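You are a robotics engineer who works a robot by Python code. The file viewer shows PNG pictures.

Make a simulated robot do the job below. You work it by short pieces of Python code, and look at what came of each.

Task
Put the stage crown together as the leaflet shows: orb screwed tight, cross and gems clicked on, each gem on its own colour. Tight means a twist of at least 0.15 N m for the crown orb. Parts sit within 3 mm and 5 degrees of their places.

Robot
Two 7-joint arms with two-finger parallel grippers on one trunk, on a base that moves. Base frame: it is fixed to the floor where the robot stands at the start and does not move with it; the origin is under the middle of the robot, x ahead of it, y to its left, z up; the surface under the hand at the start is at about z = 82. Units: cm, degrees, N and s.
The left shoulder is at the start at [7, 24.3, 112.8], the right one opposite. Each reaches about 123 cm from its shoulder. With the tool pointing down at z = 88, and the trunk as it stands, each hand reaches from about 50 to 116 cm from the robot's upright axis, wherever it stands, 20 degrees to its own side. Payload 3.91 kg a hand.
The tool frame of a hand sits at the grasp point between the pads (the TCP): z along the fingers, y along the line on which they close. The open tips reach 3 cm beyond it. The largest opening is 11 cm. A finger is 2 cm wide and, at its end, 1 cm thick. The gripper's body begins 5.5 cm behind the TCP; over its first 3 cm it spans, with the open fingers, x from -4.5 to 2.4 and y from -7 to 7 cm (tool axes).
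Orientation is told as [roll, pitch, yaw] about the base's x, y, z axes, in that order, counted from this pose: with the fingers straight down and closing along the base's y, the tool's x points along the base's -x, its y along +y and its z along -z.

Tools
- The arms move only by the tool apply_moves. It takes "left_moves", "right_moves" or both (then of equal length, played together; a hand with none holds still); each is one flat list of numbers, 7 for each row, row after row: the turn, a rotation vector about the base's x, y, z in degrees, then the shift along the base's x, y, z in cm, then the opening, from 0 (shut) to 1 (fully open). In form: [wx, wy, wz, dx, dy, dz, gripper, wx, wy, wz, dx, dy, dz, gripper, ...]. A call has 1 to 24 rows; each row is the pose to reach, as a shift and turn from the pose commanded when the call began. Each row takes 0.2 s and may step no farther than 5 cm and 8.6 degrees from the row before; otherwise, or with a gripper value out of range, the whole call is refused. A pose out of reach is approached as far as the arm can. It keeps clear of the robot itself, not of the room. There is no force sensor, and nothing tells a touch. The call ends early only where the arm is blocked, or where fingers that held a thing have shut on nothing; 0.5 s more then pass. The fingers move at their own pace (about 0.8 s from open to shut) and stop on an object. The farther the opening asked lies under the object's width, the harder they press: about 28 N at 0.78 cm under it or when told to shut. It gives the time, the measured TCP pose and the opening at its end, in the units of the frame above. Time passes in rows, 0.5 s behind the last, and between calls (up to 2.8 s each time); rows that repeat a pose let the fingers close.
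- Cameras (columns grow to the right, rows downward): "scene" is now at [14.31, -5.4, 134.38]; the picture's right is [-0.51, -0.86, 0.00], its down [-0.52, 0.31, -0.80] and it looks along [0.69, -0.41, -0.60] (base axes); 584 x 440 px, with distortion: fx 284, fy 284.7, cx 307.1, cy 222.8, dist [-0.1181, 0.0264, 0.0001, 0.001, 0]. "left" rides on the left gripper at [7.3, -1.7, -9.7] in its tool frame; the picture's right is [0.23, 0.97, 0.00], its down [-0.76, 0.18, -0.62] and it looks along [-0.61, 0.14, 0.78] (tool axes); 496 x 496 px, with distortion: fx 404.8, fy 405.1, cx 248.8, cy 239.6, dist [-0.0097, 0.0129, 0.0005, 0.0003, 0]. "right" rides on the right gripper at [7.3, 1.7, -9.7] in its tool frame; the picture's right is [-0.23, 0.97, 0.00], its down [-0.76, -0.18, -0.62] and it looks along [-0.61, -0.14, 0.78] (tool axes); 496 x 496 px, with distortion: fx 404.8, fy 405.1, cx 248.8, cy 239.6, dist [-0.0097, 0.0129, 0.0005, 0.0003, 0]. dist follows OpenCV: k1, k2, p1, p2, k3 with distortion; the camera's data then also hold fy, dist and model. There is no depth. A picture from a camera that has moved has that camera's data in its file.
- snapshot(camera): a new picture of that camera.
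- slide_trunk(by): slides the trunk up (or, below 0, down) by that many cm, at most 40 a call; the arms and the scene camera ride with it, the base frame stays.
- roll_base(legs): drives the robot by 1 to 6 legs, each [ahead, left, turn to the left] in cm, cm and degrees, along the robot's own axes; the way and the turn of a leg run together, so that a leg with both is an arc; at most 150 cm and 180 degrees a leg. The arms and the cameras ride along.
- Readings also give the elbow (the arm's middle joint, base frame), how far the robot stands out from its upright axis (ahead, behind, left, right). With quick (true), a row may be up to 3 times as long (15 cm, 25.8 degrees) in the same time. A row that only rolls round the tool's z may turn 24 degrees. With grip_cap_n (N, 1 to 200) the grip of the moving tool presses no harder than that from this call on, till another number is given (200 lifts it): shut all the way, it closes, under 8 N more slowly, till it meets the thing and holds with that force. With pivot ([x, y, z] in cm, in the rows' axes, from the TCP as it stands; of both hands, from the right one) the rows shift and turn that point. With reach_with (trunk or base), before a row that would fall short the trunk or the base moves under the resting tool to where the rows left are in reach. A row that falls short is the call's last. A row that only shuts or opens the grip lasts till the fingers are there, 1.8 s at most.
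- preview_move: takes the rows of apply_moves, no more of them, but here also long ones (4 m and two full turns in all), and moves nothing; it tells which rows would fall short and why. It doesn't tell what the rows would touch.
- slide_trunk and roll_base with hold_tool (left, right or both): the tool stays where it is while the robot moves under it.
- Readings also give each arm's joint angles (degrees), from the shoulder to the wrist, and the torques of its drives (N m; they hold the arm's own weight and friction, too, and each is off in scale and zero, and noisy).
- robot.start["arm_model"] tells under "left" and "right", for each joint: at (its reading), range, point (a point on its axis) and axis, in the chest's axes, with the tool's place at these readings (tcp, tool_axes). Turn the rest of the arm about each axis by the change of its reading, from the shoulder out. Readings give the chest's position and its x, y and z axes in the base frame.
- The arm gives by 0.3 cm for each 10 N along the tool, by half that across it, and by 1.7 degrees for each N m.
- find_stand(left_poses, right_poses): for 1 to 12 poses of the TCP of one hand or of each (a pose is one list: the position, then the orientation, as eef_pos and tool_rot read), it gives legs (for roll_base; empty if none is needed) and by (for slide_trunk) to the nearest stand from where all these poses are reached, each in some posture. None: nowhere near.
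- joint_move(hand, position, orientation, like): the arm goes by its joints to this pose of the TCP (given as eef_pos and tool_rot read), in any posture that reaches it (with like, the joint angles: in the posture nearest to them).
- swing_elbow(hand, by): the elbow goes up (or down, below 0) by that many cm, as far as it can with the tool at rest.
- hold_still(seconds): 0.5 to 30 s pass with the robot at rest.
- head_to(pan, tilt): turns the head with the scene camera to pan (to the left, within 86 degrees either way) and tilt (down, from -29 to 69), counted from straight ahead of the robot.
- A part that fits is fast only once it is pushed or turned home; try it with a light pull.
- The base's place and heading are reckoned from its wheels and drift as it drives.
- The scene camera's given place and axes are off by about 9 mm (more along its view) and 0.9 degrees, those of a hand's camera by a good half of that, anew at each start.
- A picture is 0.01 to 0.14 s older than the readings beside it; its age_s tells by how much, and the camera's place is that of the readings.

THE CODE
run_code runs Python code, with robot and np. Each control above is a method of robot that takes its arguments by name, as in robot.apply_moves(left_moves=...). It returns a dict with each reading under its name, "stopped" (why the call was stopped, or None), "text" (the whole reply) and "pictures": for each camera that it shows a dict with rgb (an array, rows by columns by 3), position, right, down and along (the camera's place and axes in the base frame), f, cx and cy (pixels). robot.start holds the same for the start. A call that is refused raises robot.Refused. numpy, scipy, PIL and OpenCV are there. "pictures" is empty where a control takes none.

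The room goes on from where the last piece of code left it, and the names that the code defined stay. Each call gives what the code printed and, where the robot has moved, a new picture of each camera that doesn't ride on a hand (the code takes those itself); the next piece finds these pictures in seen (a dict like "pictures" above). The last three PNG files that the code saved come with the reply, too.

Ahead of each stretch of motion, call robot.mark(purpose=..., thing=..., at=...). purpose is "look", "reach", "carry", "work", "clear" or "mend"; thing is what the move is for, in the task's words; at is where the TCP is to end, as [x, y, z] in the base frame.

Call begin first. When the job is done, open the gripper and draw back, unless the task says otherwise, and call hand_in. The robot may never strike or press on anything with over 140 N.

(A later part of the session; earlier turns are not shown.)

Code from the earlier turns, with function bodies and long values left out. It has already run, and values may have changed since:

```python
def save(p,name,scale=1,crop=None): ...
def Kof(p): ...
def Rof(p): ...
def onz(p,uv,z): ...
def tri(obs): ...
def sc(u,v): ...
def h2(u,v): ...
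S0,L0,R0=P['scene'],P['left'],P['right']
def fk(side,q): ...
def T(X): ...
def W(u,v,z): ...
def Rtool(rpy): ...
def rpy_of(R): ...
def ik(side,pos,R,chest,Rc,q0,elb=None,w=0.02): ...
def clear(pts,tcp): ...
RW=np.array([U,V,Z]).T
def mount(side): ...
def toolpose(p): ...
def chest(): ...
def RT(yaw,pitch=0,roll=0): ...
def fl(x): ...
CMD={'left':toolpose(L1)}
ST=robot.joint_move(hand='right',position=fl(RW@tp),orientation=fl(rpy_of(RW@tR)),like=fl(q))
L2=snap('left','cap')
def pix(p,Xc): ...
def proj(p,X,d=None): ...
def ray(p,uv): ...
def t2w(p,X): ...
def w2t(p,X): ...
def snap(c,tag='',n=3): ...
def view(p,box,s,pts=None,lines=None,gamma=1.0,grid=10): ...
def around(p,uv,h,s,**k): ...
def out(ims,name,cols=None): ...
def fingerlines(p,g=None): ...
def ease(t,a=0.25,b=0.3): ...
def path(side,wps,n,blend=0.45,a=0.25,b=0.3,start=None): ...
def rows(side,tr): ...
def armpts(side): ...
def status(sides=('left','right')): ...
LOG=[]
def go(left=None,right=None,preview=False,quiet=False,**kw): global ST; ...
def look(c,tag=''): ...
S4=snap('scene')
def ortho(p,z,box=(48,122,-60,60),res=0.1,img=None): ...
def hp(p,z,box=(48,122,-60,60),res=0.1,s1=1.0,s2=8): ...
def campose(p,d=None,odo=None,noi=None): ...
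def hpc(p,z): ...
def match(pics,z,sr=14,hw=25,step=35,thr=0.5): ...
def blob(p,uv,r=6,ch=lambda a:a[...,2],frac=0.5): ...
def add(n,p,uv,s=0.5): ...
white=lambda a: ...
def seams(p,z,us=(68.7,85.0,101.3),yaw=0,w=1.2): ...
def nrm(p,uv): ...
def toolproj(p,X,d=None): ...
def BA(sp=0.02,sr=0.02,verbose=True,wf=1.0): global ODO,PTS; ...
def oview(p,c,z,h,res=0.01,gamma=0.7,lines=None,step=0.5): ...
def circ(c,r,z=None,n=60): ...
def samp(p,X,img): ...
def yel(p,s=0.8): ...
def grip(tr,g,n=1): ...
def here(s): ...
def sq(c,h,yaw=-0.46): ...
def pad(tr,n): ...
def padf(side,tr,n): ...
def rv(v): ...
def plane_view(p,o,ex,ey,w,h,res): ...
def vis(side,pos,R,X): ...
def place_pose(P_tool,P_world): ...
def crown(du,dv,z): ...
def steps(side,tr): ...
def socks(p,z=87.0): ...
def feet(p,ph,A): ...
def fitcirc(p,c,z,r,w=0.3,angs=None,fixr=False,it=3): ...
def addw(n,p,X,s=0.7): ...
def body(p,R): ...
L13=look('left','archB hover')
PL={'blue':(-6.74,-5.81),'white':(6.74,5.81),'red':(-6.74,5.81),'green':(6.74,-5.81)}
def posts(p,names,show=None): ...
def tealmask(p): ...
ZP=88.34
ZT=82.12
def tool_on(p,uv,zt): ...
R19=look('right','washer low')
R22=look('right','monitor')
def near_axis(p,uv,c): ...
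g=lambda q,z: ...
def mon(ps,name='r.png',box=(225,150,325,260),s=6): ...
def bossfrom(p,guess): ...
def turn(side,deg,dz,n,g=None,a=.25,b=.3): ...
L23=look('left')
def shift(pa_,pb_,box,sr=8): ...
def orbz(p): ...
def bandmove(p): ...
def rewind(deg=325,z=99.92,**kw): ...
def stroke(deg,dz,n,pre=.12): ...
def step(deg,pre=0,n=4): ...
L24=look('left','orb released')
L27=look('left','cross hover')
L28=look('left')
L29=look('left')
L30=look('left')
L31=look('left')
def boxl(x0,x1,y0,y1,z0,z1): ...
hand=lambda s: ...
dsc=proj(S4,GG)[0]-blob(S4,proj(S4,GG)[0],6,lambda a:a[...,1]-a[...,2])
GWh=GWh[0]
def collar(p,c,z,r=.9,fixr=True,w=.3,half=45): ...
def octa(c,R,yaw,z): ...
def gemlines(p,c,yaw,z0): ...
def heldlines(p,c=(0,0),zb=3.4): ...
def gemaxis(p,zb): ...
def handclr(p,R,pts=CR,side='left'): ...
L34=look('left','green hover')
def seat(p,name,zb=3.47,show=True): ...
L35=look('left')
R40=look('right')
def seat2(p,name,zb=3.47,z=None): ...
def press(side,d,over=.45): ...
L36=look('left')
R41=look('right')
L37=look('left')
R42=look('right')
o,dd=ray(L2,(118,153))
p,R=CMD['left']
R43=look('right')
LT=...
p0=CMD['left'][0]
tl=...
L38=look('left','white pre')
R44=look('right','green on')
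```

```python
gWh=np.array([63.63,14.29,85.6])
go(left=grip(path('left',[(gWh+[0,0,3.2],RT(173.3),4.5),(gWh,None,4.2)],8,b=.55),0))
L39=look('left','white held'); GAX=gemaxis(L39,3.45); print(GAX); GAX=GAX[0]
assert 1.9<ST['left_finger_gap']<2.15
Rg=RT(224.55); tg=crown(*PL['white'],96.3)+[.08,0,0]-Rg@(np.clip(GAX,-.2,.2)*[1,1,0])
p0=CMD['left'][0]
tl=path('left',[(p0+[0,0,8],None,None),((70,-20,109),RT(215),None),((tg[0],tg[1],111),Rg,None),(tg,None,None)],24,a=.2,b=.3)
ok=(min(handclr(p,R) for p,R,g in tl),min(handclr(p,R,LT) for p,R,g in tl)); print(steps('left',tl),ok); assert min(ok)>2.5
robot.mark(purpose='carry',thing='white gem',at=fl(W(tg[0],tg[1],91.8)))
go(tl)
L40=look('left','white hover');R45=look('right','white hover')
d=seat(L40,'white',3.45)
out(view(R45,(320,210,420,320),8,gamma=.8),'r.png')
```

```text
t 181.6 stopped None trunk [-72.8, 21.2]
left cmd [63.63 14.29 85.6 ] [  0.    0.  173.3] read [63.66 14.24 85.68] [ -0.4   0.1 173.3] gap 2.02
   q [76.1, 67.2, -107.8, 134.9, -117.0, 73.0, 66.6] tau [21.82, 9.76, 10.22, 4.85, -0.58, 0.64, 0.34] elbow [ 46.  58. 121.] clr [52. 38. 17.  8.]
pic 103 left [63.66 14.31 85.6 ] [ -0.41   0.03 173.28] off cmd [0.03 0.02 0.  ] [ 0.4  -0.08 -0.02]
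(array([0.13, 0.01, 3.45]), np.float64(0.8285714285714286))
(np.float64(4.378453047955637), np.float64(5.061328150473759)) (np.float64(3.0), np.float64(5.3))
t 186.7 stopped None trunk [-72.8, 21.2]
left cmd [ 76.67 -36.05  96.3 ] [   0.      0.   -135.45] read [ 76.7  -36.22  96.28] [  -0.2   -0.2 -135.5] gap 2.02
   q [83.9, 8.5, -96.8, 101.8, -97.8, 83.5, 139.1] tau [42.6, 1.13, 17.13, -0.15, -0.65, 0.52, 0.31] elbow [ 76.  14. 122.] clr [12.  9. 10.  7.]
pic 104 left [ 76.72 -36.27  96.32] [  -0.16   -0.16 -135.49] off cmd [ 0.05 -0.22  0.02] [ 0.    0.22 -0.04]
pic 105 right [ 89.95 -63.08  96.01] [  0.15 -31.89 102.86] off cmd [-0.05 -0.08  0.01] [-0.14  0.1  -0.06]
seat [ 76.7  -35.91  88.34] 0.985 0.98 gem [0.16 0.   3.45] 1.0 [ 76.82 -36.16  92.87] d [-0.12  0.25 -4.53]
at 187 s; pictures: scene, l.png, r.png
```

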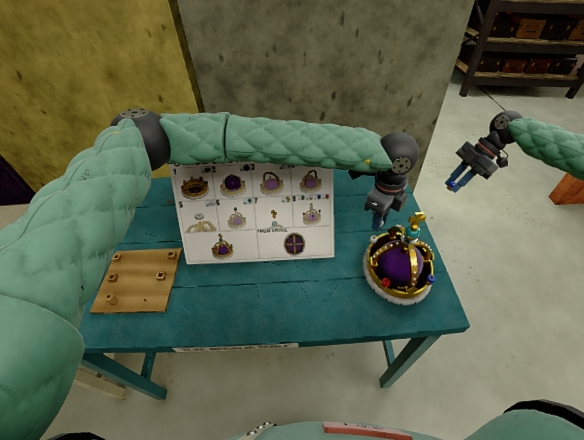

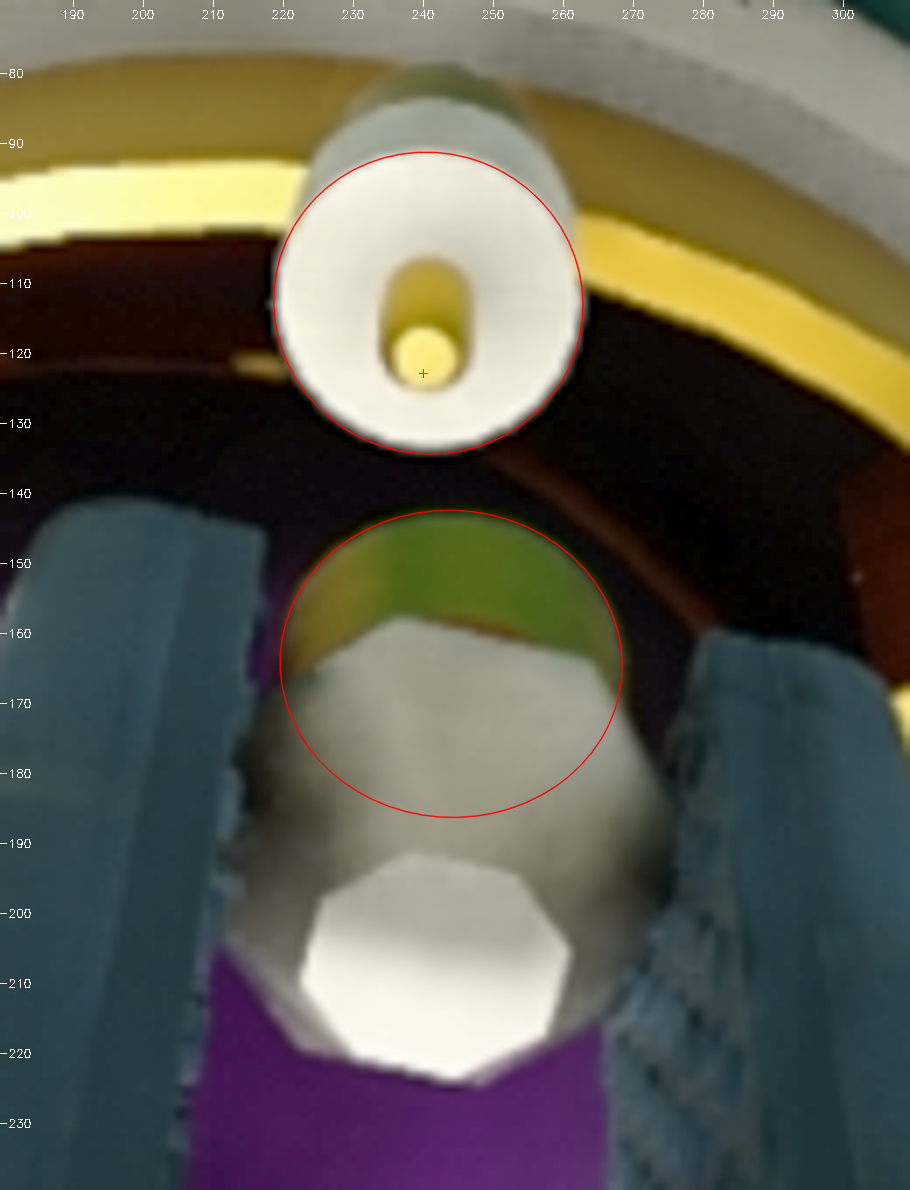

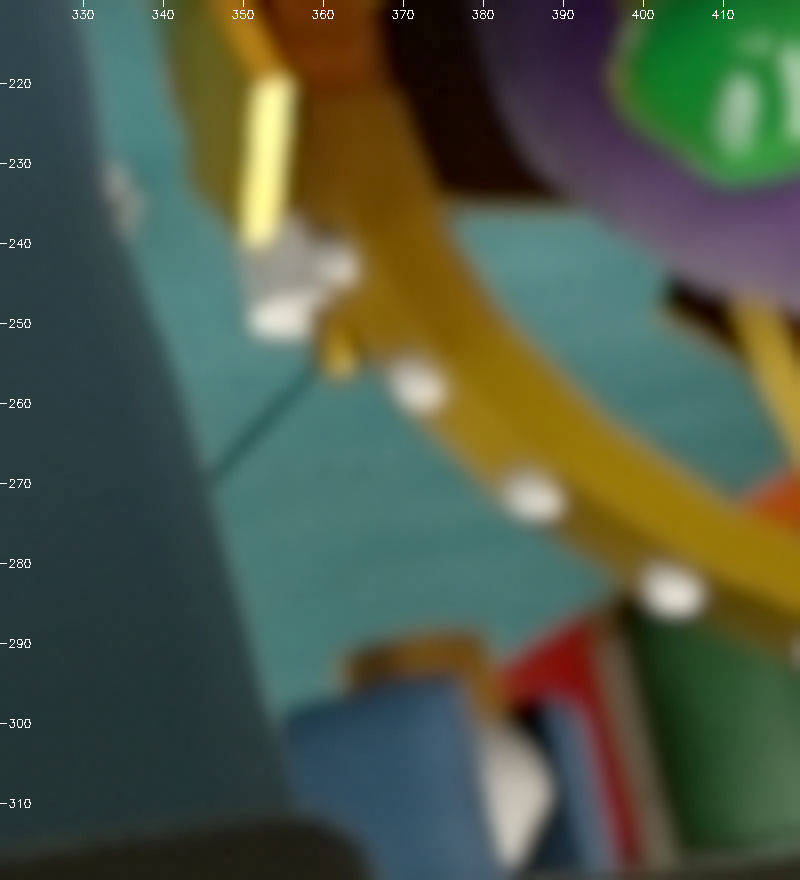

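```python
ZP=88.42; d=seat(L40,'white',3.45,False)
p,R=CMD['left']
go(left=path('left',[(p+[d[0]*.9,d[1]*.9,-1.5],None,None),(p+[d[0]*.9,d[1]*.9,d[2]+1.15],None,None)],6,b=.6))
L41=look('left');R46=look('right')
d,im=seat2(L41,'white',3.45)
out([im,view(R46,(335,225,400,300),11,gamma=.8)],'l.png')
```

```text
seat [ 76.72 -35.89  88.42] 0.981 0.98 gem [0.16 0.   3.45] 1.0 [ 76.82 -36.16  92.87] d [-0.1   0.27 -4.45]
t 188.3 stopped None trunk [-72.8, 21.2]
left cmd [ 76.58 -35.8   93.  ] [   0.      0.   -135.45] read [ 76.66 -35.87  93.  ] [  -0.2   -0.2 -135.5] gap 2.02
   q [82.1, 8.6, -98.4, 101.2, -100.0, 82.0, 138.9] tau [41.42, 0.35, 16.76, -0.34, -0.62, 0.66, 0.21] elbow [ 76.  14. 121.] clr [11.  7.  9.  5.]
pic 106 left [ 76.61 -35.77  93.  ] [  -0.23   -0.26 -135.51] off cmd [ 0.04  0.03 -0.01] [-0.02  0.35 -0.06]
pic 107 right [ 89.95 -63.08  96.01] [  0.15 -31.88 102.85] off cmd [-0.05 -0.08  0.01] [-0.14  0.1  -0.07]
seat [ 76.67 -35.7   88.42] 0.7 gem [0.12 0.01 3.45] 1.0 [ 76.68 -35.69  89.55] d [-0.01 -0.01 -1.13]
at 188 s; pictures: scene, l.png
```

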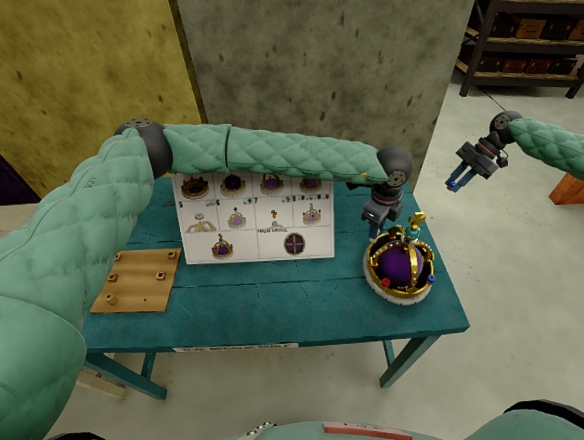

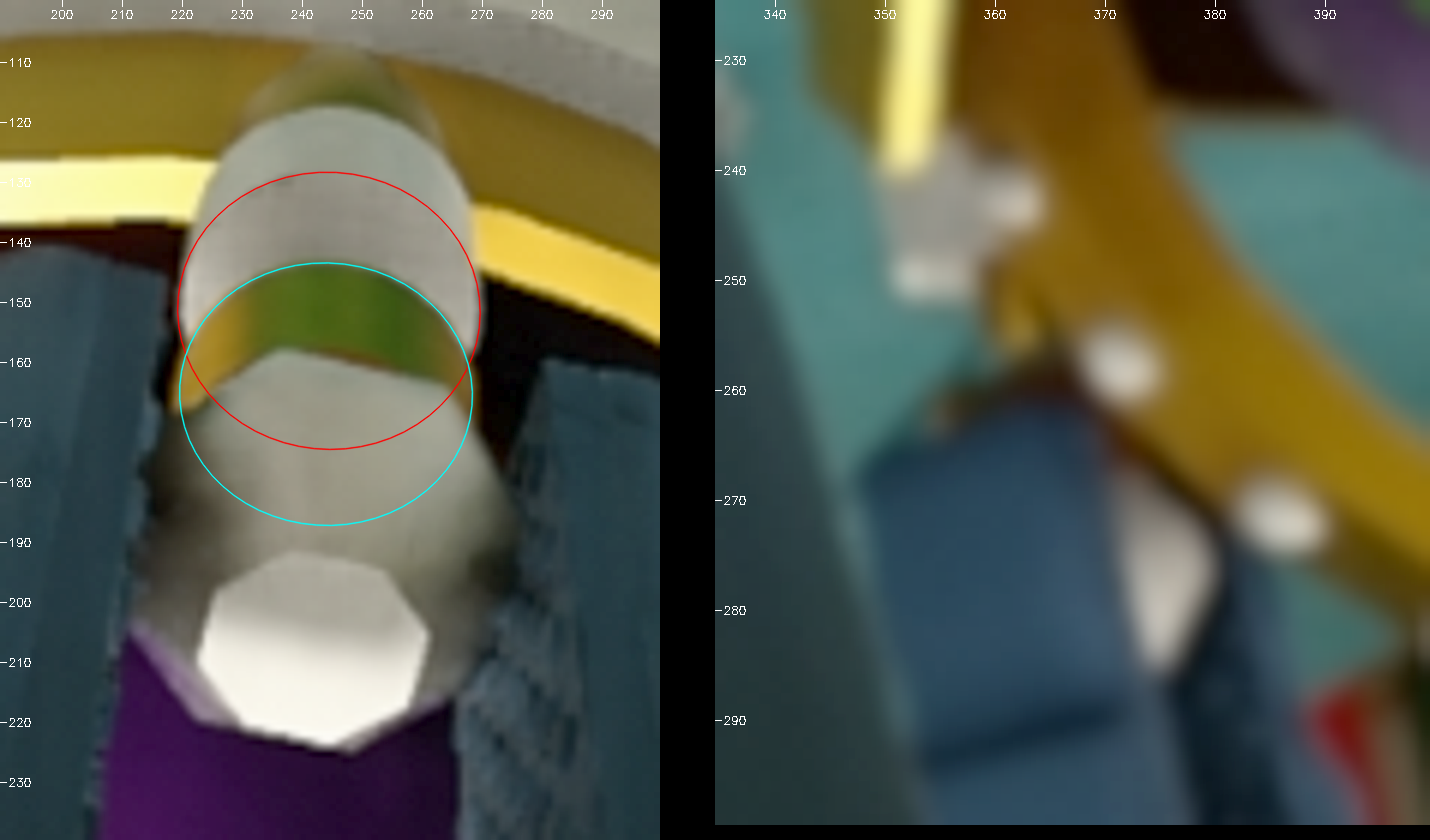

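```python
robot.mark(purpose='work',thing='white gem',at=fl(RW@(CMD['left'][0]+d)))
press('left',d,.42)
L42=look('left');R47=look('right')
p,R=CMD['left']
go(left=[(p+[0,0,z],R,0) for z in (.35,.62,.75)])
L43=look('left');R48=look('right')
print('seat in hand cam',shift(L42,L43,(215,112,275,140)),'gem in hand cam',shift(L42,L43,(220,150,265,225)))
print('side: finger',shift(R47,R48,(345,255,385,290)),'band',shift(R47,R48,(344,200,368,240)))
out([view(L42,(190,100,300,240),5,gamma=.7),view(L43,(190,100,300,240),5,gamma=.7),view(R48,(335,225,400,300),9,gamma=.8)],'l.png')
```

```text
t 190.0 stopped None trunk [-72.8, 21.2]
left cmd [ 76.56 -35.81  91.46] [   0.      0.   -135.45] read [ 76.63 -35.75  91.94] [  -0.3    0.1 -135.6] gap 2.02
   q [81.4, 8.3, -99.0, 100.5, -100.6, 81.7, 138.6] tau [35.35, -0.77, 10.47, -1.59, -0.89, -0.45, 0.25] elbow [ 75.  14. 119.] clr [11.  7.  8.  5.]
pic 108 left [ 76.78 -35.89  91.84] [  -0.37   -0.01 -135.49] off cmd [ 0.22 -0.07  0.38] [ 0.26  0.26 -0.04]
pic 109 right [ 89.95 -63.05  96.02] [  0.15 -31.88 102.86] off cmd [-0.05 -0.05  0.02] [-0.14  0.1  -0.05]
t 191.0 stopped None trunk [-72.8, 21.2]
left cmd [ 76.56 -35.81  92.21] [   0.      0.   -135.45] read [ 76.54 -35.85  92.32] [  -0.1   -0.1 -135.5] gap 2.02
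   q [81.6, 8.6, -98.7, 101.1, -100.6, 81.7, 138.9] tau [41.26, 0.64, 16.09, -0.43, -0.3, 0.55, 0.27] elbow [ 76.  14. 120.] clr [11.  7.  9.  5.]
pic 110 left [ 76.57 -35.77  92.27] [  -0.01   -0.07 -135.45] off cmd [0.   0.05 0.06] [-0.04  0.06  0.  ]
pic 111 right [ 89.85 -63.12  96.09] [  0.05 -31.87 102.99] off cmd [-0.15 -0.12  0.09] [-0.14  0.01  0.01]
seat in hand cam [ 0.5  -4.    0.98] gem in hand cam [0. 0. 1.]
side: finger [0.88 1.88 0.93] band [-0.25  0.12  1.  ]
at 191 s; pictures: scene, l.png
```

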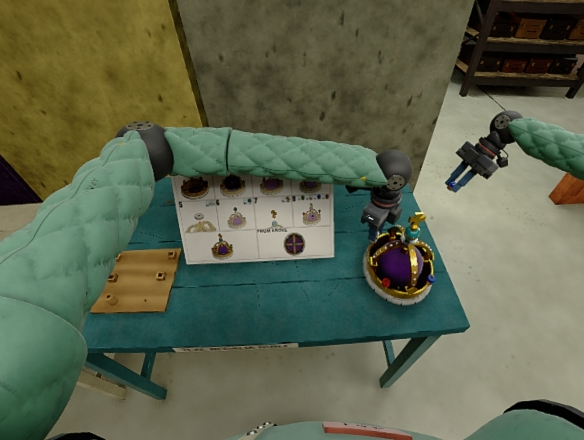

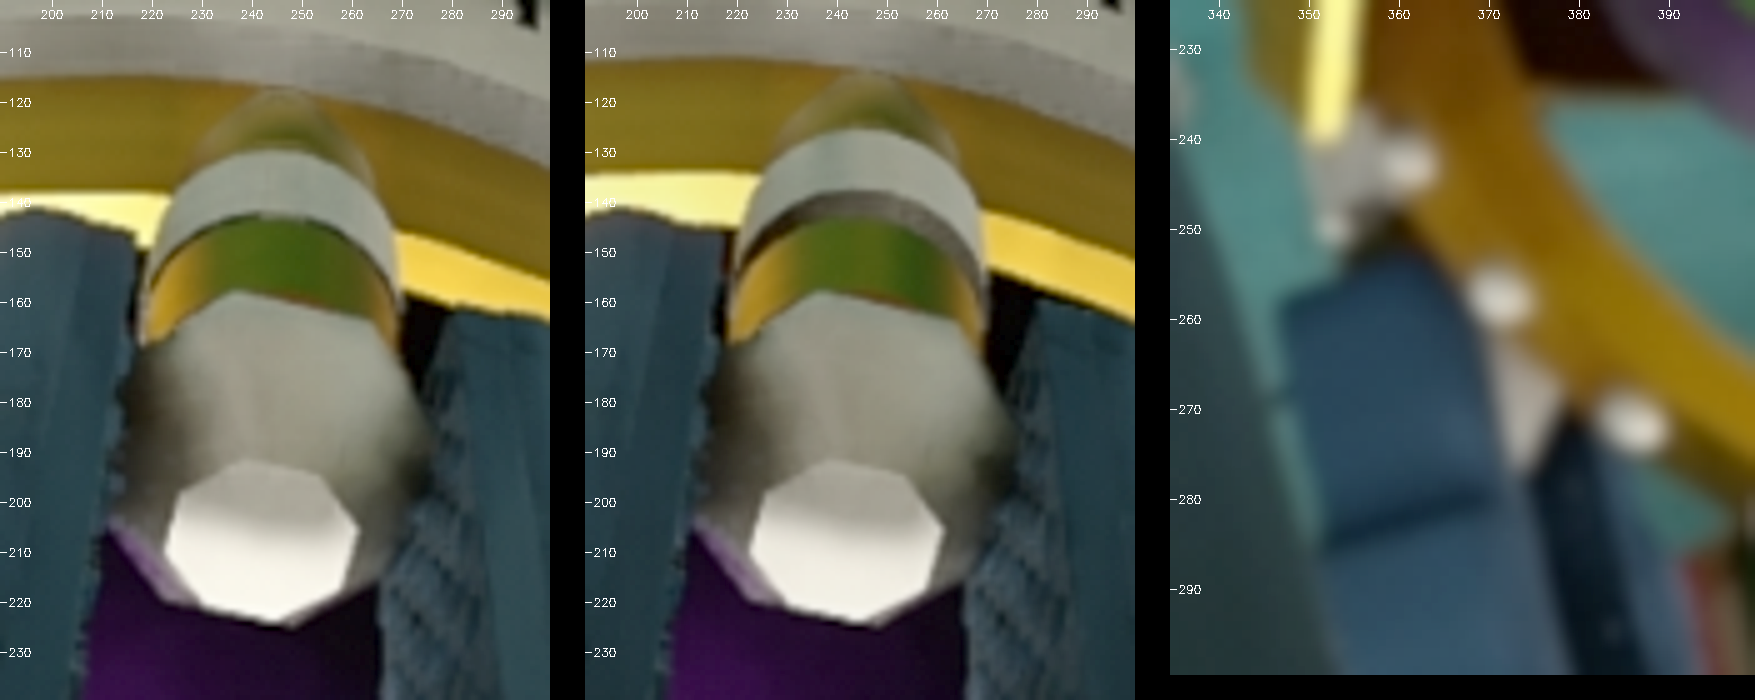

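```python
p,R=CMD['left']
robot.mark(purpose='work',thing='white gem',at=fl(RW@(p-[0,0,.35])))
go(left=[(np.r_[p[:2],z],R,0) for z in (92.6,93.0,93.0,92.6,92.1,91.65,91.3,91.15,91.12)])
L44=look('left');R49=look('right')
print('seat in hand cam',shift(L42,L44,(215,112,275,140)),'gem in hand cam',shift(L42,L44,(220,150,265,225)))
out([view(L42,(205,110,285,190),8,gamma=.7),view(L44,(205,110,285,190),8,gamma=.7),view(L36,(205,110,285,190),8,gamma=.7)],'l.png')
```

```text
t 192.8 stopped None trunk [-72.8, 21.2]
left cmd [ 76.56 -35.81  91.12] [   0.      0.   -135.45] read [ 76.51 -35.79  91.91] [  -0.1    0.  -135.5] gap 2.02
   q [81.2, 8.5, -98.9, 100.7, -100.9, 81.6, 138.7] tau [33.13, -0.83, 7.89, 0.38, -0.2, 0.29, 0.25] elbow [ 75.  14. 119.] clr [11.  7.  8.  5.]
pic 112 left [ 76.68 -35.87  91.71] [  -0.13    0.13 -135.48] off cmd [ 0.12 -0.05  0.59] [ 0.18 -0.01 -0.03]
pic 113 right [ 89.85 -63.1   96.05] [  0.06 -31.88 103.01] off cmd [-0.15 -0.1   0.05] [-0.13  0.02  0.04]
seat in hand cam [-0.12  0.    1.  ] gem in hand cam [0.12 0.   1.  ]
at 193 s; pictures: scene, l.png
```

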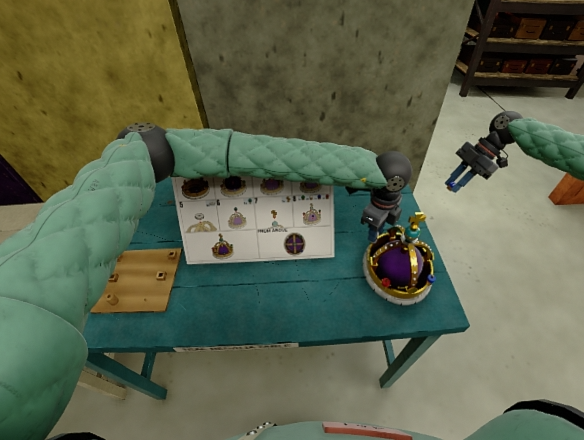

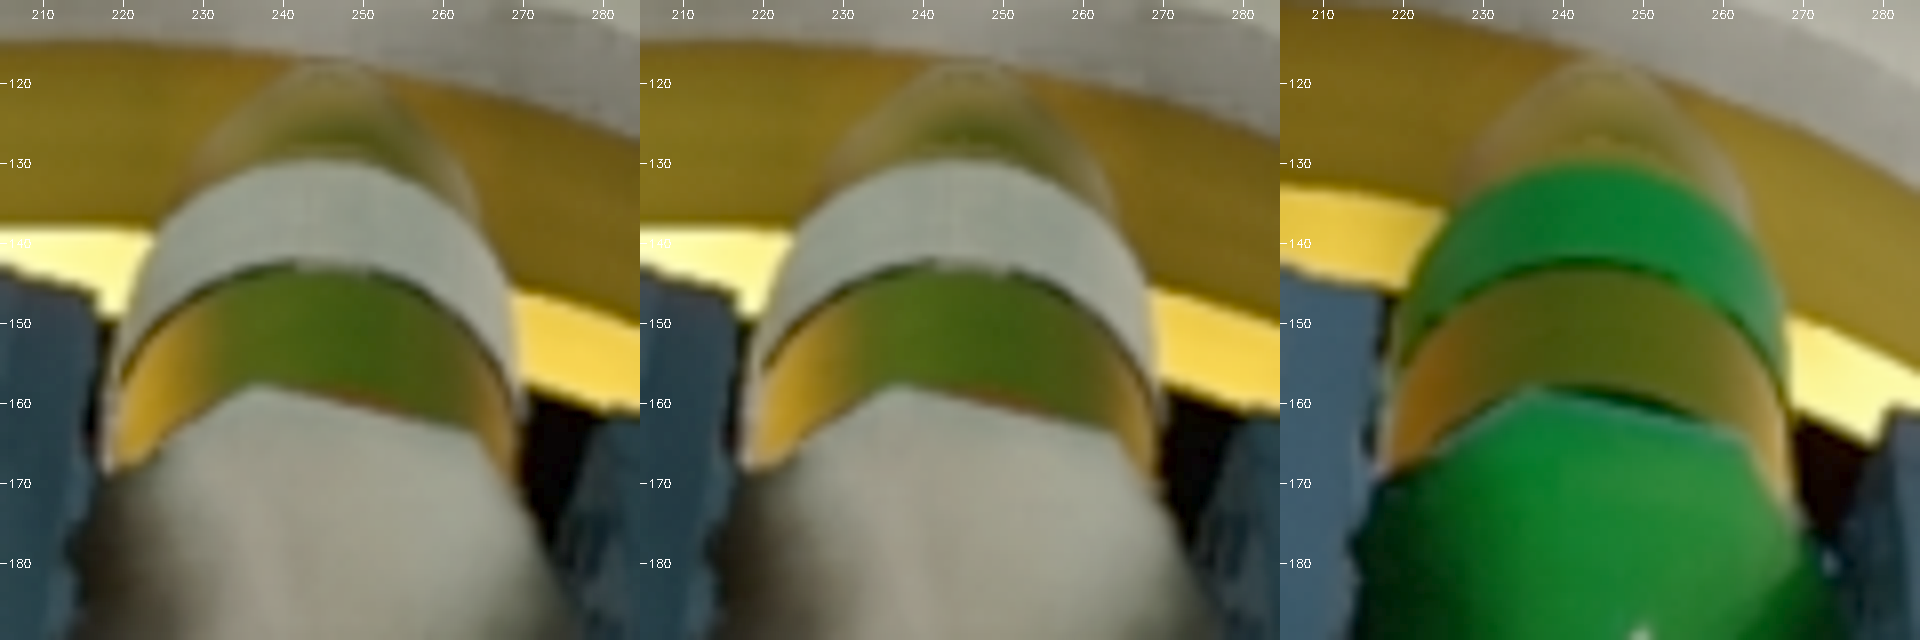

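```python
p,R=CMD['left']
go(left=[(np.r_[p[:2],z],R,0) for z in (91.5,91.85,92.0,92.04)])
L45=look('left');R50=look('right')
print('seat in hand cam',shift(L44,L45,(215,112,275,140)),'gem in hand cam',shift(L44,L45,(220,150,265,225)))
print('band',shift(R46,R50,(344,200,368,240)),shift(R48,R50,(344,200,368,240)))
out([view(L44,(205,110,285,190),8,gamma=.7),view(L45,(205,110,285,190),8,gamma=.7)],'l.png')
```

```text
t 193.8 stopped None trunk [-72.8, 21.2]
left cmd [ 76.56 -35.81  92.04] [   0.      0.   -135.45] read [ 76.51 -35.85  91.91] [  -0.2    0.  -135.6] gap 2.02
   q [81.6, 8.4, -99.3, 100.8, -100.7, 81.3, 139.0] tau [42.12, -2.32, 18.4, 1.37, -0.2, 0.02, 0.36] elbow [ 75.  14. 120.] clr [11.  7.  9.  5.]
pic 114 left [ 76.62 -35.9   91.73] [  -0.21    0.03 -135.48] off cmd [ 0.05 -0.08 -0.31] [ 0.17  0.13 -0.03]
pic 115 right [ 89.95 -63.18  96.07] [  0.13 -31.81 102.94] off cmd [-0.05 -0.18  0.07] [-0.21  0.06  0.01]
seat in hand cam [0.12 0.   0.99] gem in hand cam [0. 0. 1.]
band [0.75 0.38 1.  ] [0.88 0.25 1.  ]
at 194 s; pictures: scene, l.png
```

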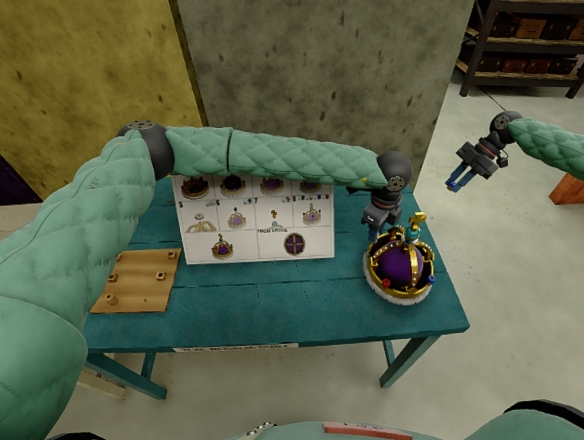

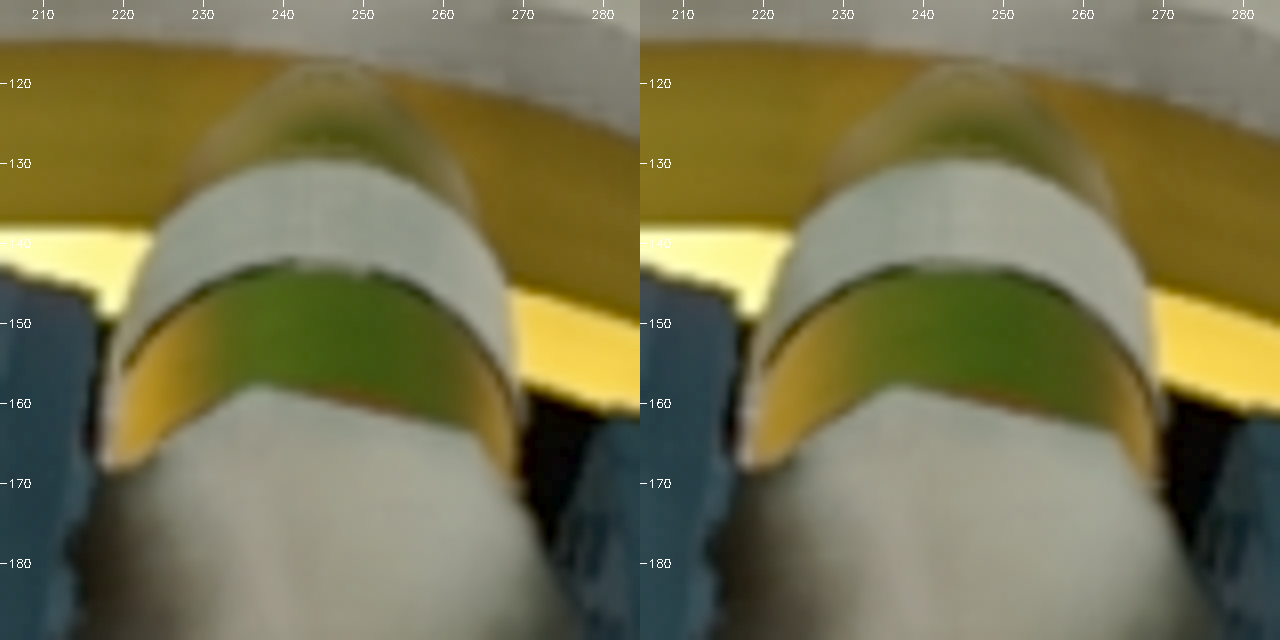

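```python
SIG=np.array([.7,.7,.55,.55,.12,.12,.08])
def force(side,st,refs,zt=3.4):
    q=np.array(st[side+'_joint angles']); Rc=np.array(st['chest axes']).T
    tip=lambda q:(lambda p,R,_:RW.T@Rc@(p+R@[0,0,zt]))(*fk(side,q))/100
    J=np.array([(tip(q+e*.1)-tip(q-e*.1))/np.radians(.2) for e in np.eye(7)])
    dt=np.array(st[side+'_joint torques'])-np.mean([r[side+'_joint torques'] for r in refs],0)
    return np.linalg.lstsq(J/SIG[:,None],dt/SIG,rcond=None)[0]   # force of the hand on the thing, N
print('cross press',force('left',L29['st'],[L27['st'],L28['st'],L31['st']],5),'pull',force('left',L30['st'],[L27['st'],L28['st'],L31['st']],5))
print('green press',force('left',L36['st'],[L34['st'],L35['st'],R43['st']]),'pull',force('left',L37['st'],[L34['st'],L35['st'],R43['st']]))
ref=[L40['st'],L41['st']]
for p_ in (L42,L43,L44,L45): print('white',p_['i'],force('left',p_['st'],ref))
```

```text
cross press [ 0.26 -0.21 -8.39] pull [ 0.79 -0.    3.31]
green press [ -0.82  -1.27 -13.38] pull [-1.45  1.2   6.86]
white 108 [  0.87  -4.61 -14.39]
white 110 [-1.06  0.07 -1.21]
white 112 [ -2.44  -1.34 -16.24]
white 114 [-2.33 -2.52  1.93]
at 194 s; pictures: none, as the robot has not moved
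```

```python
p,R=CMD['left']
go(left=[(p+[.04,.04,.03],R,0)])
L46=look('left'); print(force('left',ST,ref))
print('seat in hand cam',shift(L44,L46,(215,112,275,140)),'gem in hand cam',shift(L44,L46,(220,150,265,225)))
out([view(L44,(205,110,285,190),8,gamma=.7),view(L46,(205,110,285,190),8,gamma=.7)],'l.png')
```

```text
t 194.3 stopped None trunk [-72.8, 21.2]
left cmd [ 76.6  -35.77  92.07] [   0.      0.   -135.45] read [ 76.52 -35.87  92.13] [  -0.1   -0.1 -135.6] gap 2.02
   q [81.7, 8.5, -99.1, 100.9, -100.5, 81.3, 138.9] tau [41.47, 2.33, 15.53, 0.26, -0.59, 0.65, 0.41] elbow [ 76.  14. 120.] clr [11.  7.  9.  5.]
pic 116 left [ 76.62 -35.91  91.89] [  -0.17   -0.16 -135.37] off cmd [ 0.02 -0.13 -0.18] [0.01 0.23 0.08]
[-0.12  0.71 -1.71]
seat in hand cam [-0.75 -2.5   0.99] gem in hand cam [0. 0. 1.]
at 194 s; pictures: scene, l.png
```

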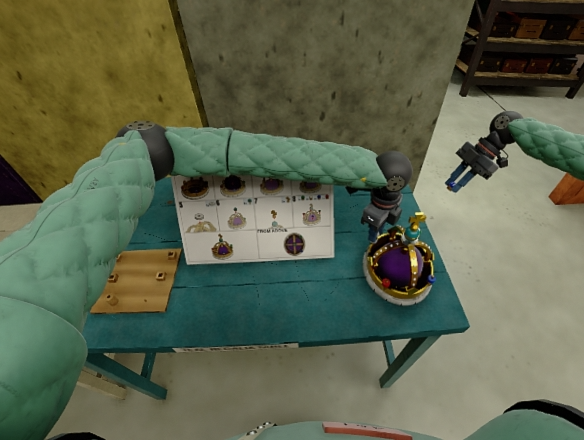

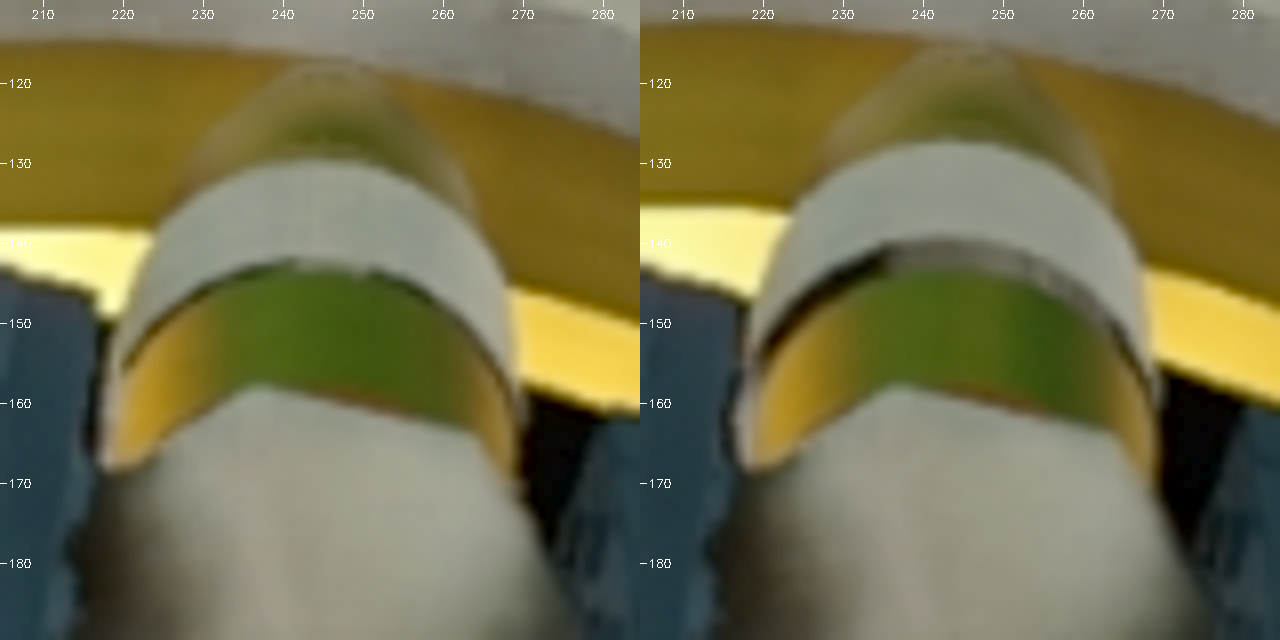

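```python
p,R=CMD['left']
go(left=[(np.r_[p[:2],z],R,0) for z in (92.5,93.3,94.0,94.3)],quiet=True)
L47=look('left'); ref.append(L47['st'])
d,im=seat2(L47,'white',3.45)
p=p+np.r_[np.clip(d[:2],-.08,.08)*.6,0]
go(left=[(np.r_[p[:2],z],R,0) for z in (94.0,93.4,92.9,92.5,92.15,91.85,91.55,91.25,91.0,90.9)])
L48=look('left'); print(force('left',ST,ref))
print('seat in hand cam',shift(L44,L48,(215,112,275,140)),'gem in hand cam',shift(L44,L48,(220,150,265,225)))
out([im,view(L48,(205,110,285,190),8,gamma=.7)],'l.png')
```

```text
pic 117 left [ 76.56 -35.86  94.3 ] [  -0.08   -0.06 -135.51] off cmd [-0.05 -0.09  0.  ] [ 0.02  0.1  -0.06]
seat [ 76.61 -35.75  88.42] 0.85 gem [ 0.12 -0.    3.45] 0.86 [ 76.63 -35.77  90.85] d [-0.02  0.02 -2.43]
t 197.7 stopped None trunk [-72.8, 21.2]
left cmd [ 76.59 -35.76  90.9 ] [   0.      0.   -135.45] read [ 76.55 -35.79  92.05] [  -0.2    0.  -135.6] gap 2.03
   q [81.3, 8.4, -99.1, 100.4, -100.7, 81.4, 138.5] tau [29.73, 2.08, 5.23, -3.51, -1.09, -0.1, 0.25] elbow [ 76.  14. 119.] clr [11.  7.  8.  5.]
pic 118 left [ 76.59 -35.81  91.72] [  -0.23   -0.1  -135.58] off cmd [-0.   -0.05  0.82] [ 0.1   0.23 -0.13]
[  2.15  -3.37 -24.26]
seat in hand cam [ 0.   -0.12  1.  ] gem in hand cam [0. 0. 1.]
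at 198 s; pictures: scene, l.png
```

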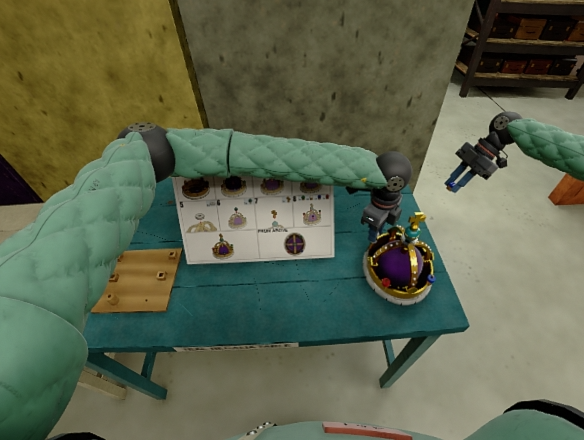

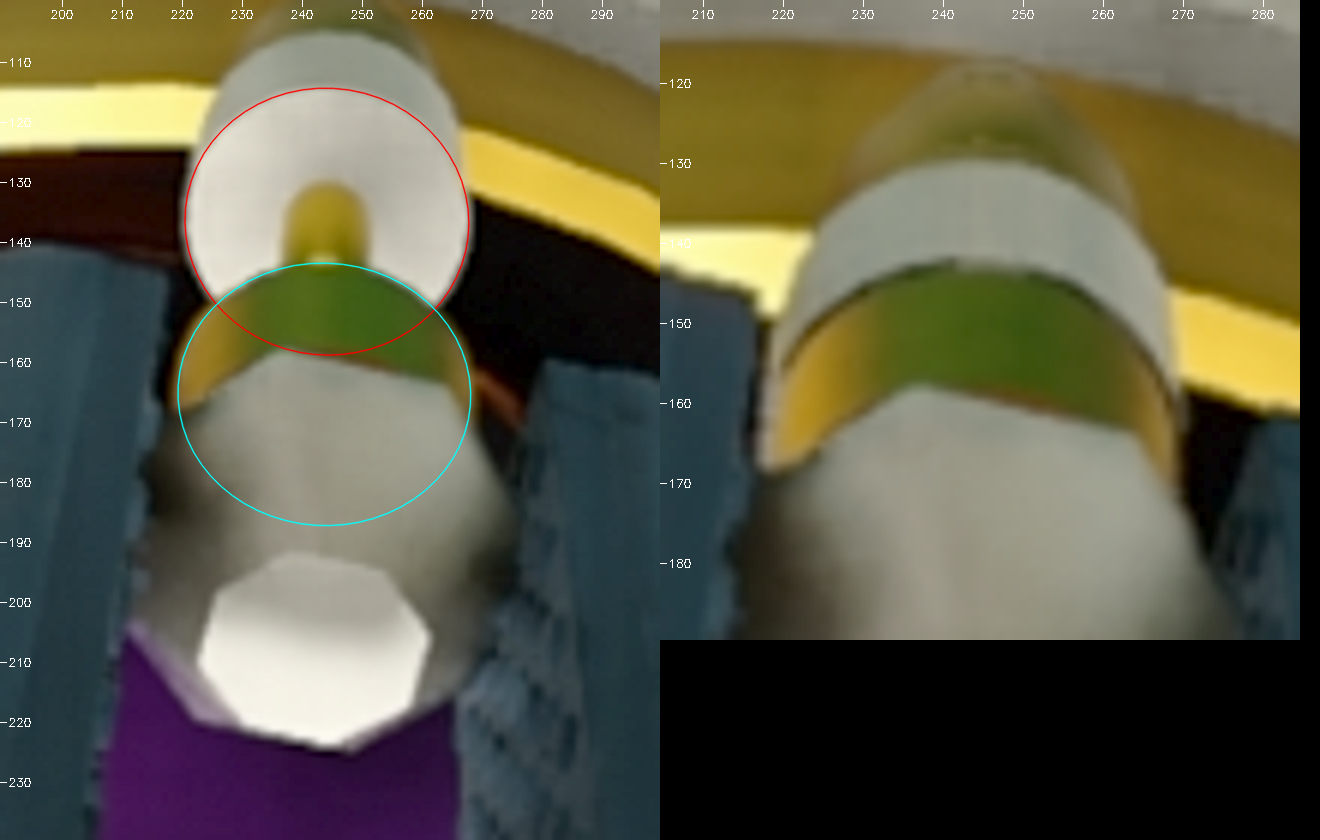

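```python
print(force('left',ST,ref))
p,R=CMD['left']
robot.mark(purpose='work',thing='white gem',at=fl(W(p[0],p[1],92.07)))
go(left=[(np.array([p[0],p[1],z]),R,0) for z in (91.3,91.7,91.95,92.07)])
L49=look('left'); print(shift(L48,L49,(215,112,275,140)),force('left',ST,ref))
out([view(L48,(190,100,300,240),6,gamma=.7),view(L49,(190,100,300,240),6,gamma=.7)],'l.png',2)
```

```text
[  2.15  -3.37 -24.26]
t 198.7 stopped None trunk [-72.8, 21.2]
left cmd [ 76.59 -35.76  92.07] [   0.      0.   -135.45] read [ 76.56 -35.78  92.05] [  -0.2   -0.1 -135.6] gap 2.02
   q [81.4, 8.5, -99.0, 100.8, -100.8, 81.4, 138.8] tau [46.06, 1.3, 19.12, 0.55, -0.7, 0.87, 0.4] elbow [ 75.  14. 120.] clr [11.  7.  8.  5.]
pic 119 left [ 76.6  -35.81  91.72] [  -0.24   -0.19 -135.55] off cmd [ 0.   -0.05 -0.35] [ 0.04  0.3  -0.1 ]
[ 0.   -0.12  1.  ] [0.19 1.09 6.44]
at 199 s; pictures: scene, l.png
```

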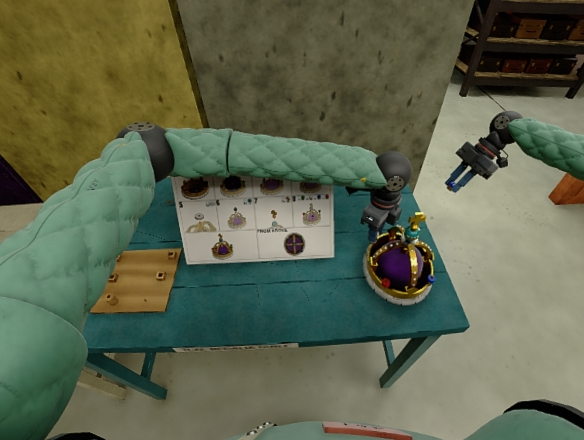

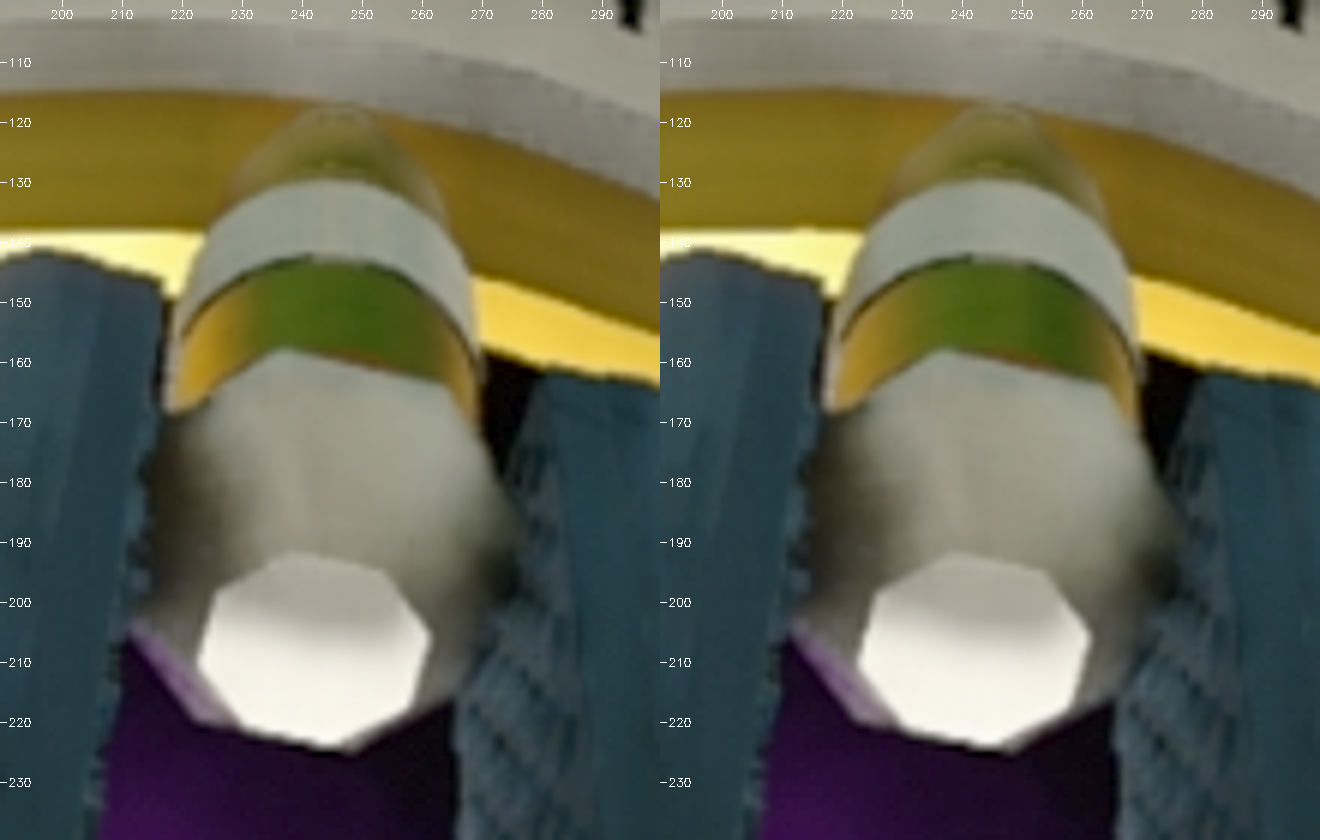

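```python
L50=look('left'); print(shift(L48,L50,(215,112,275,140)))
print({k:v for k,v in ST.items() if k not in('pictures','text')})
for s in ('left','right'):
    print([ (j['range']) for j in robot.start['arm_model'][s]['joints']] if 'joints' in robot.start['arm_model'][s] else robot.start['arm_model'][s])
for st,c in LOG[-16:]:
    print(st['clock'],'L',c['left'][0],rpy_of(c['left'][1]),st['left_joint angles'],T(st['left_elbow']).round(0),'R',c['right'][0],rpy_of(c['right'][1]),st['right_joint angles'],T(st['right_elbow']).round(0))
```

```text
pic 120 left [ 76.6  -35.81  91.72] [  -0.24   -0.19 -135.55] off cmd [ 0.   -0.05 -0.35] [ 0.04  0.3  -0.1 ]
[ 0.   -0.12  1.  ]
{'stopped': None, 'clock': 198.7, 'left_eef_pos': [55.39, -63.83, 92.05], 'left_tool_rot': [-0.2, -0.1, -159.6], 'left_finger_gap': 2.02, 'left_joint angles': [81.4, 8.5, -99.0, 100.8, -100.8, 81.4, 138.8], 'left_joint torques': [46.06, 1.3, 19.12, 0.55, -0.7, 0.87, 0.4], 'left_elbow': [74.56, -17.67, 119.58], 'right_eef_pos': [56.53, -94.18, 95.86], 'right_tool_rot': [0.1, -31.9, 78.8], 'right_finger_gap': 2.03, 'right_joint angles': [69.2, 67.8, -78.5, 90.3, 113.9, -78.4, -86.7], 'right_joint torques': [35.84, 11.16, 18.71, 5.18, 0.11, -0.12, -0.42], 'right_elbow': [4.63, -97.48, 120.73], "left joints allow a turn about the tool's z of": [310.0, -50.0], 'trunk travel left (down, up)': [-72.8, 21.2], 'robot x, y, heading': [8.09, -18.64, -24.5], 'stands out': [83.5, 27.0, 35.0, 81.7], 'chest position': [8.84, -20.04, 128.15], 'chest axes': [[0.9101, -0.4143, -0.0098], [0.4143, 0.9101, 0.005], [0.0069, -0.0086, 0.9999]], 'head pan, tilt': [-3.1, 48.0]}
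{'at': [90.84, 24.93, -64.39, 109.91, -80.19, 113.86, -92.84], 'range': [[-66.0, 170.0], [-23.0, 147.0], [-147.0, 147.0], [2.0, 144.0], [-164.0, 164.0], [-115.0, 115.0], [-172.0, 172.0]], 'point': [[6.23, 15.96, 0.06], [6.23, 24.62, 0.03], [20.94, 31.46, 0.33], [56.63, 44.39, 2.66], [60.9, 30.27, 9.84], [62.25, -0.65, 23.77], [62.32, -0.69, 18.27]], 'axis': [[0.0, -1.0, 0.0033], [-0.0216, 0.0033, 0.9998], [-0.9067, -0.4215, -0.0182], [0.2015, -0.3949, -0.8963], [-0.0398, 0.9111, -0.4103], [0.9987, 0.0494, 0.0128], [-0.0131, 0.0058, 0.9999]], 'slides': [False, False, False, False, False, False, False], 'tcp': [62.5, -0.76, 4.77], 'tool_axes': [[-0.9999, 0.0002, -0.0131], [0.0003, 1.0, -0.0058], [0.0131, -0.0058, -0.9999]]}
{'at': [25.54, 122.07, -20.88, 125.35, 118.01, -79.88, 19.99], 'range': [[-66.0, 170.0], [-23.0, 147.0], [-147.0, 147.0], [2.0, 144.0], [-164.0, 164.0], [-115.0, 115.0], [-172.0, 172.0]], 'point': [[6.23, -15.21, 0.17], [6.22, -23.88, 0.2], [2.46, -37.6, 7.99], [-2.72, -70.32, 26.68], [13.48, -67.93, 25.78], [44.96, -56.54, 20.16], [45.03, -56.57, 14.66]], 'axis': [[0.0, -1.0, 0.0033], [-0.8993, -0.0014, -0.4372], [-0.2322, -0.8458, 0.4804], [-0.0256, 0.499, 0.8662], [0.9274, 0.3353, -0.1658], [0.3415, -0.9398, 0.0092], [0.0126, -0.0052, -0.9999]], 'slides': [False, False, False, False, False, False, False], 'tcp': [45.2, -56.64, 1.16], 'tool_axes': [[-0.9999, 0.0004, -0.0126], [0.0005, 1.0, -0.0052], [0.0126, -0.0052, -0.9999]]}
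169.8 L [ 76.68 -47.56  93.  ] [  0.     0.   134.55] [83.4, -4.1, -99.7, 88.4, -96.8, 80.6, 48.5] [ 75.   2. 121.] R [ 90. -63.  96.] [  0. -32. 103.] [68.1, 67.7, -77.1, 90.4, 113.3, -78.8, -86.4] [ 44. -87. 120.]
171.4 L [ 76.67 -47.54  91.43] [  0.     0.   134.55] [82.7, -4.2, -100.2, 87.8, -97.4, 80.0, 48.2] [ 75.   2. 121.] R [ 90. -63.  96.] [  0. -32. 103.] [68.1, 67.6, -77.1, 90.3, 113.4, -78.8, -86.5] [ 44. -87. 120.]
172.2 L [ 76.67 -47.54  92.18] [  0.     0.   134.55] [82.8, -4.0, -100.2, 88.3, -97.5, 80.0, 48.5] [ 75.   2. 121.] R [ 90. -63.  96.] [  0. -32. 103.] [68.2, 67.7, -77.1, 90.5, 113.3, -78.8, -86.3] [ 44. -87. 120.]
173.0 L [ 76.67 -47.54  91.92] [  0.     0.   134.55] [82.8, -4.0, -100.2, 88.2, -97.4, 80.0, 48.5] [ 75.   2. 121.] R [ 90. -63.  96.] [  0. -32. 103.] [68.2, 67.6, -77.1, 90.4, 113.3, -78.8, -86.4] [ 44. -87. 120.]
178.9 L [64.5  13.95 94.  ] [  0.   0. 175.] [82.7, 68.8, -103.7, 138.2, -107.8, 78.4, 66.9] [ 45.  59. 124.] R [ 90. -63.  96.] [  0. -32. 103.] [68.8, 67.5, -78.2, 89.5, 114.0, -78.6, -87.4] [ 44. -87. 120.]
181.6 L [63.63 14.29 85.6 ] [  0.    0.  173.3] [76.1, 67.2, -107.8, 134.9, -117.0, 73.0, 66.6] [ 46.  58. 121.] R [ 90. -63.  96.] [  0. -32. 103.] [68.8, 67.5, -78.2, 89.5, 114.0, -78.6, -87.3] [ 44. -87. 120.]
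186.7 L [ 76.67 -36.05  96.3 ] [   0.      0.   -135.45] [83.9, 8.5, -96.8, 101.8, -97.8, 83.5, 139.1] [ 76.  14. 122.] R [ 90. -63.  96.] [  0. -32. 103.] [69.3, 67.8, -78.5, 90.3, 113.9, -78.5, -86.7] [ 44. -87. 120.]
188.3 L [ 76.58 -35.8   93.  ] [   0.      0.   -135.45] [82.1, 8.6, -98.4, 101.2, -100.0, 82.0, 138.9] [ 76.  14. 121.] R [ 90. -63.  96.] [  0. -32. 103.] [69.3, 67.8, -78.5, 90.3, 113.9, -78.5, -86.7] [ 44. -87. 120.]
190.0 L [ 76.56 -35.81  91.46] [   0.      0.   -135.45] [81.4, 8.3, -99.0, 100.5, -100.6, 81.7, 138.6] [ 75.  14. 119.] R [ 90. -63.  96.] [  0. -32. 103.] [69.2, 67.7, -78.5, 90.2, 113.9, -78.5, -86.8] [ 44. -87. 120.]
191.0 L [ 76.56 -35.81  92.21] [   0.      0.   -135.45] [81.6, 8.6, -98.7, 101.1, -100.6, 81.7, 138.9] [ 76.  14. 120.] R [ 90. -63.  96.] [  0. -32. 103.] [69.3, 67.8, -78.5, 90.4, 113.9, -78.5, -86.6] [ 44. -87. 120.]
192.8 L [ 76.56 -35.81  91.12] [   0.      0.   -135.45] [81.2, 8.5, -98.9, 100.7, -100.9, 81.6, 138.7] [ 75.  14. 119.] R [ 90. -63.  96.] [  0. -32. 103.] [69.2, 67.7, -78.5, 90.1, 113.9, -78.5, -86.8] [ 44. -87. 121.]
193.8 L [ 76.56 -35.81  92.04] [   0.      0.   -135.45] [81.6, 8.4, -99.3, 100.8, -100.7, 81.3, 139.0] [ 75.  14. 120.] R [ 90. -63.  96.] [  0. -32. 103.] [69.2, 67.8, -78.5, 90.3, 113.9, -78.4, -86.7] [ 44. -87. 120.]
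194.3 L [ 76.6  -35.77  92.07] [   0.      0.   -135.45] [81.7, 8.5, -99.1, 100.9, -100.5, 81.3, 138.9] [ 76.  14. 120.] R [ 90. -63.  96.] [  0. -32. 103.] [69.2, 67.8, -78.5, 90.3, 113.9, -78.4, -86.7] [ 44. -87. 120.]
195.4 L [ 76.6  -35.77  94.3 ] [   0.      0.   -135.45] [82.8, 8.6, -97.9, 101.5, -99.2, 82.5, 139.0] [ 76.  14. 121.] R [ 90. -63.  96.] [  0. -32. 103.] [69.2, 67.7, -78.5, 90.2, 113.9, -78.4, -86.7] [ 44. -87. 121.]
197.7 L [ 76.59 -35.76  90.9 ] [   0.      0.   -135.45] [81.3, 8.4, -99.1, 100.4, -100.7, 81.4, 138.5] [ 76.  14. 119.] R [ 90. -63.  96.] [  0. -32. 103.] [69.1, 67.6, -78.6, 89.9, 113.9, -78.5, -86.9] [ 44. -87. 120.]
198.7 L [ 76.59 -35.76  92.07] [   0.      0.   -135.45] [81.4, 8.5, -99.0, 100.8, -100.8, 81.4, 138.8] [ 75.  14. 120.] R [ 90. -63.  96.] [  0. -32. 103.] [69.2, 67.8, -78.5, 90.3, 113.9, -78.4, -86.7] [ 44. -87. 121.]
at 199 s; pictures: none, as the robot has not moved
```

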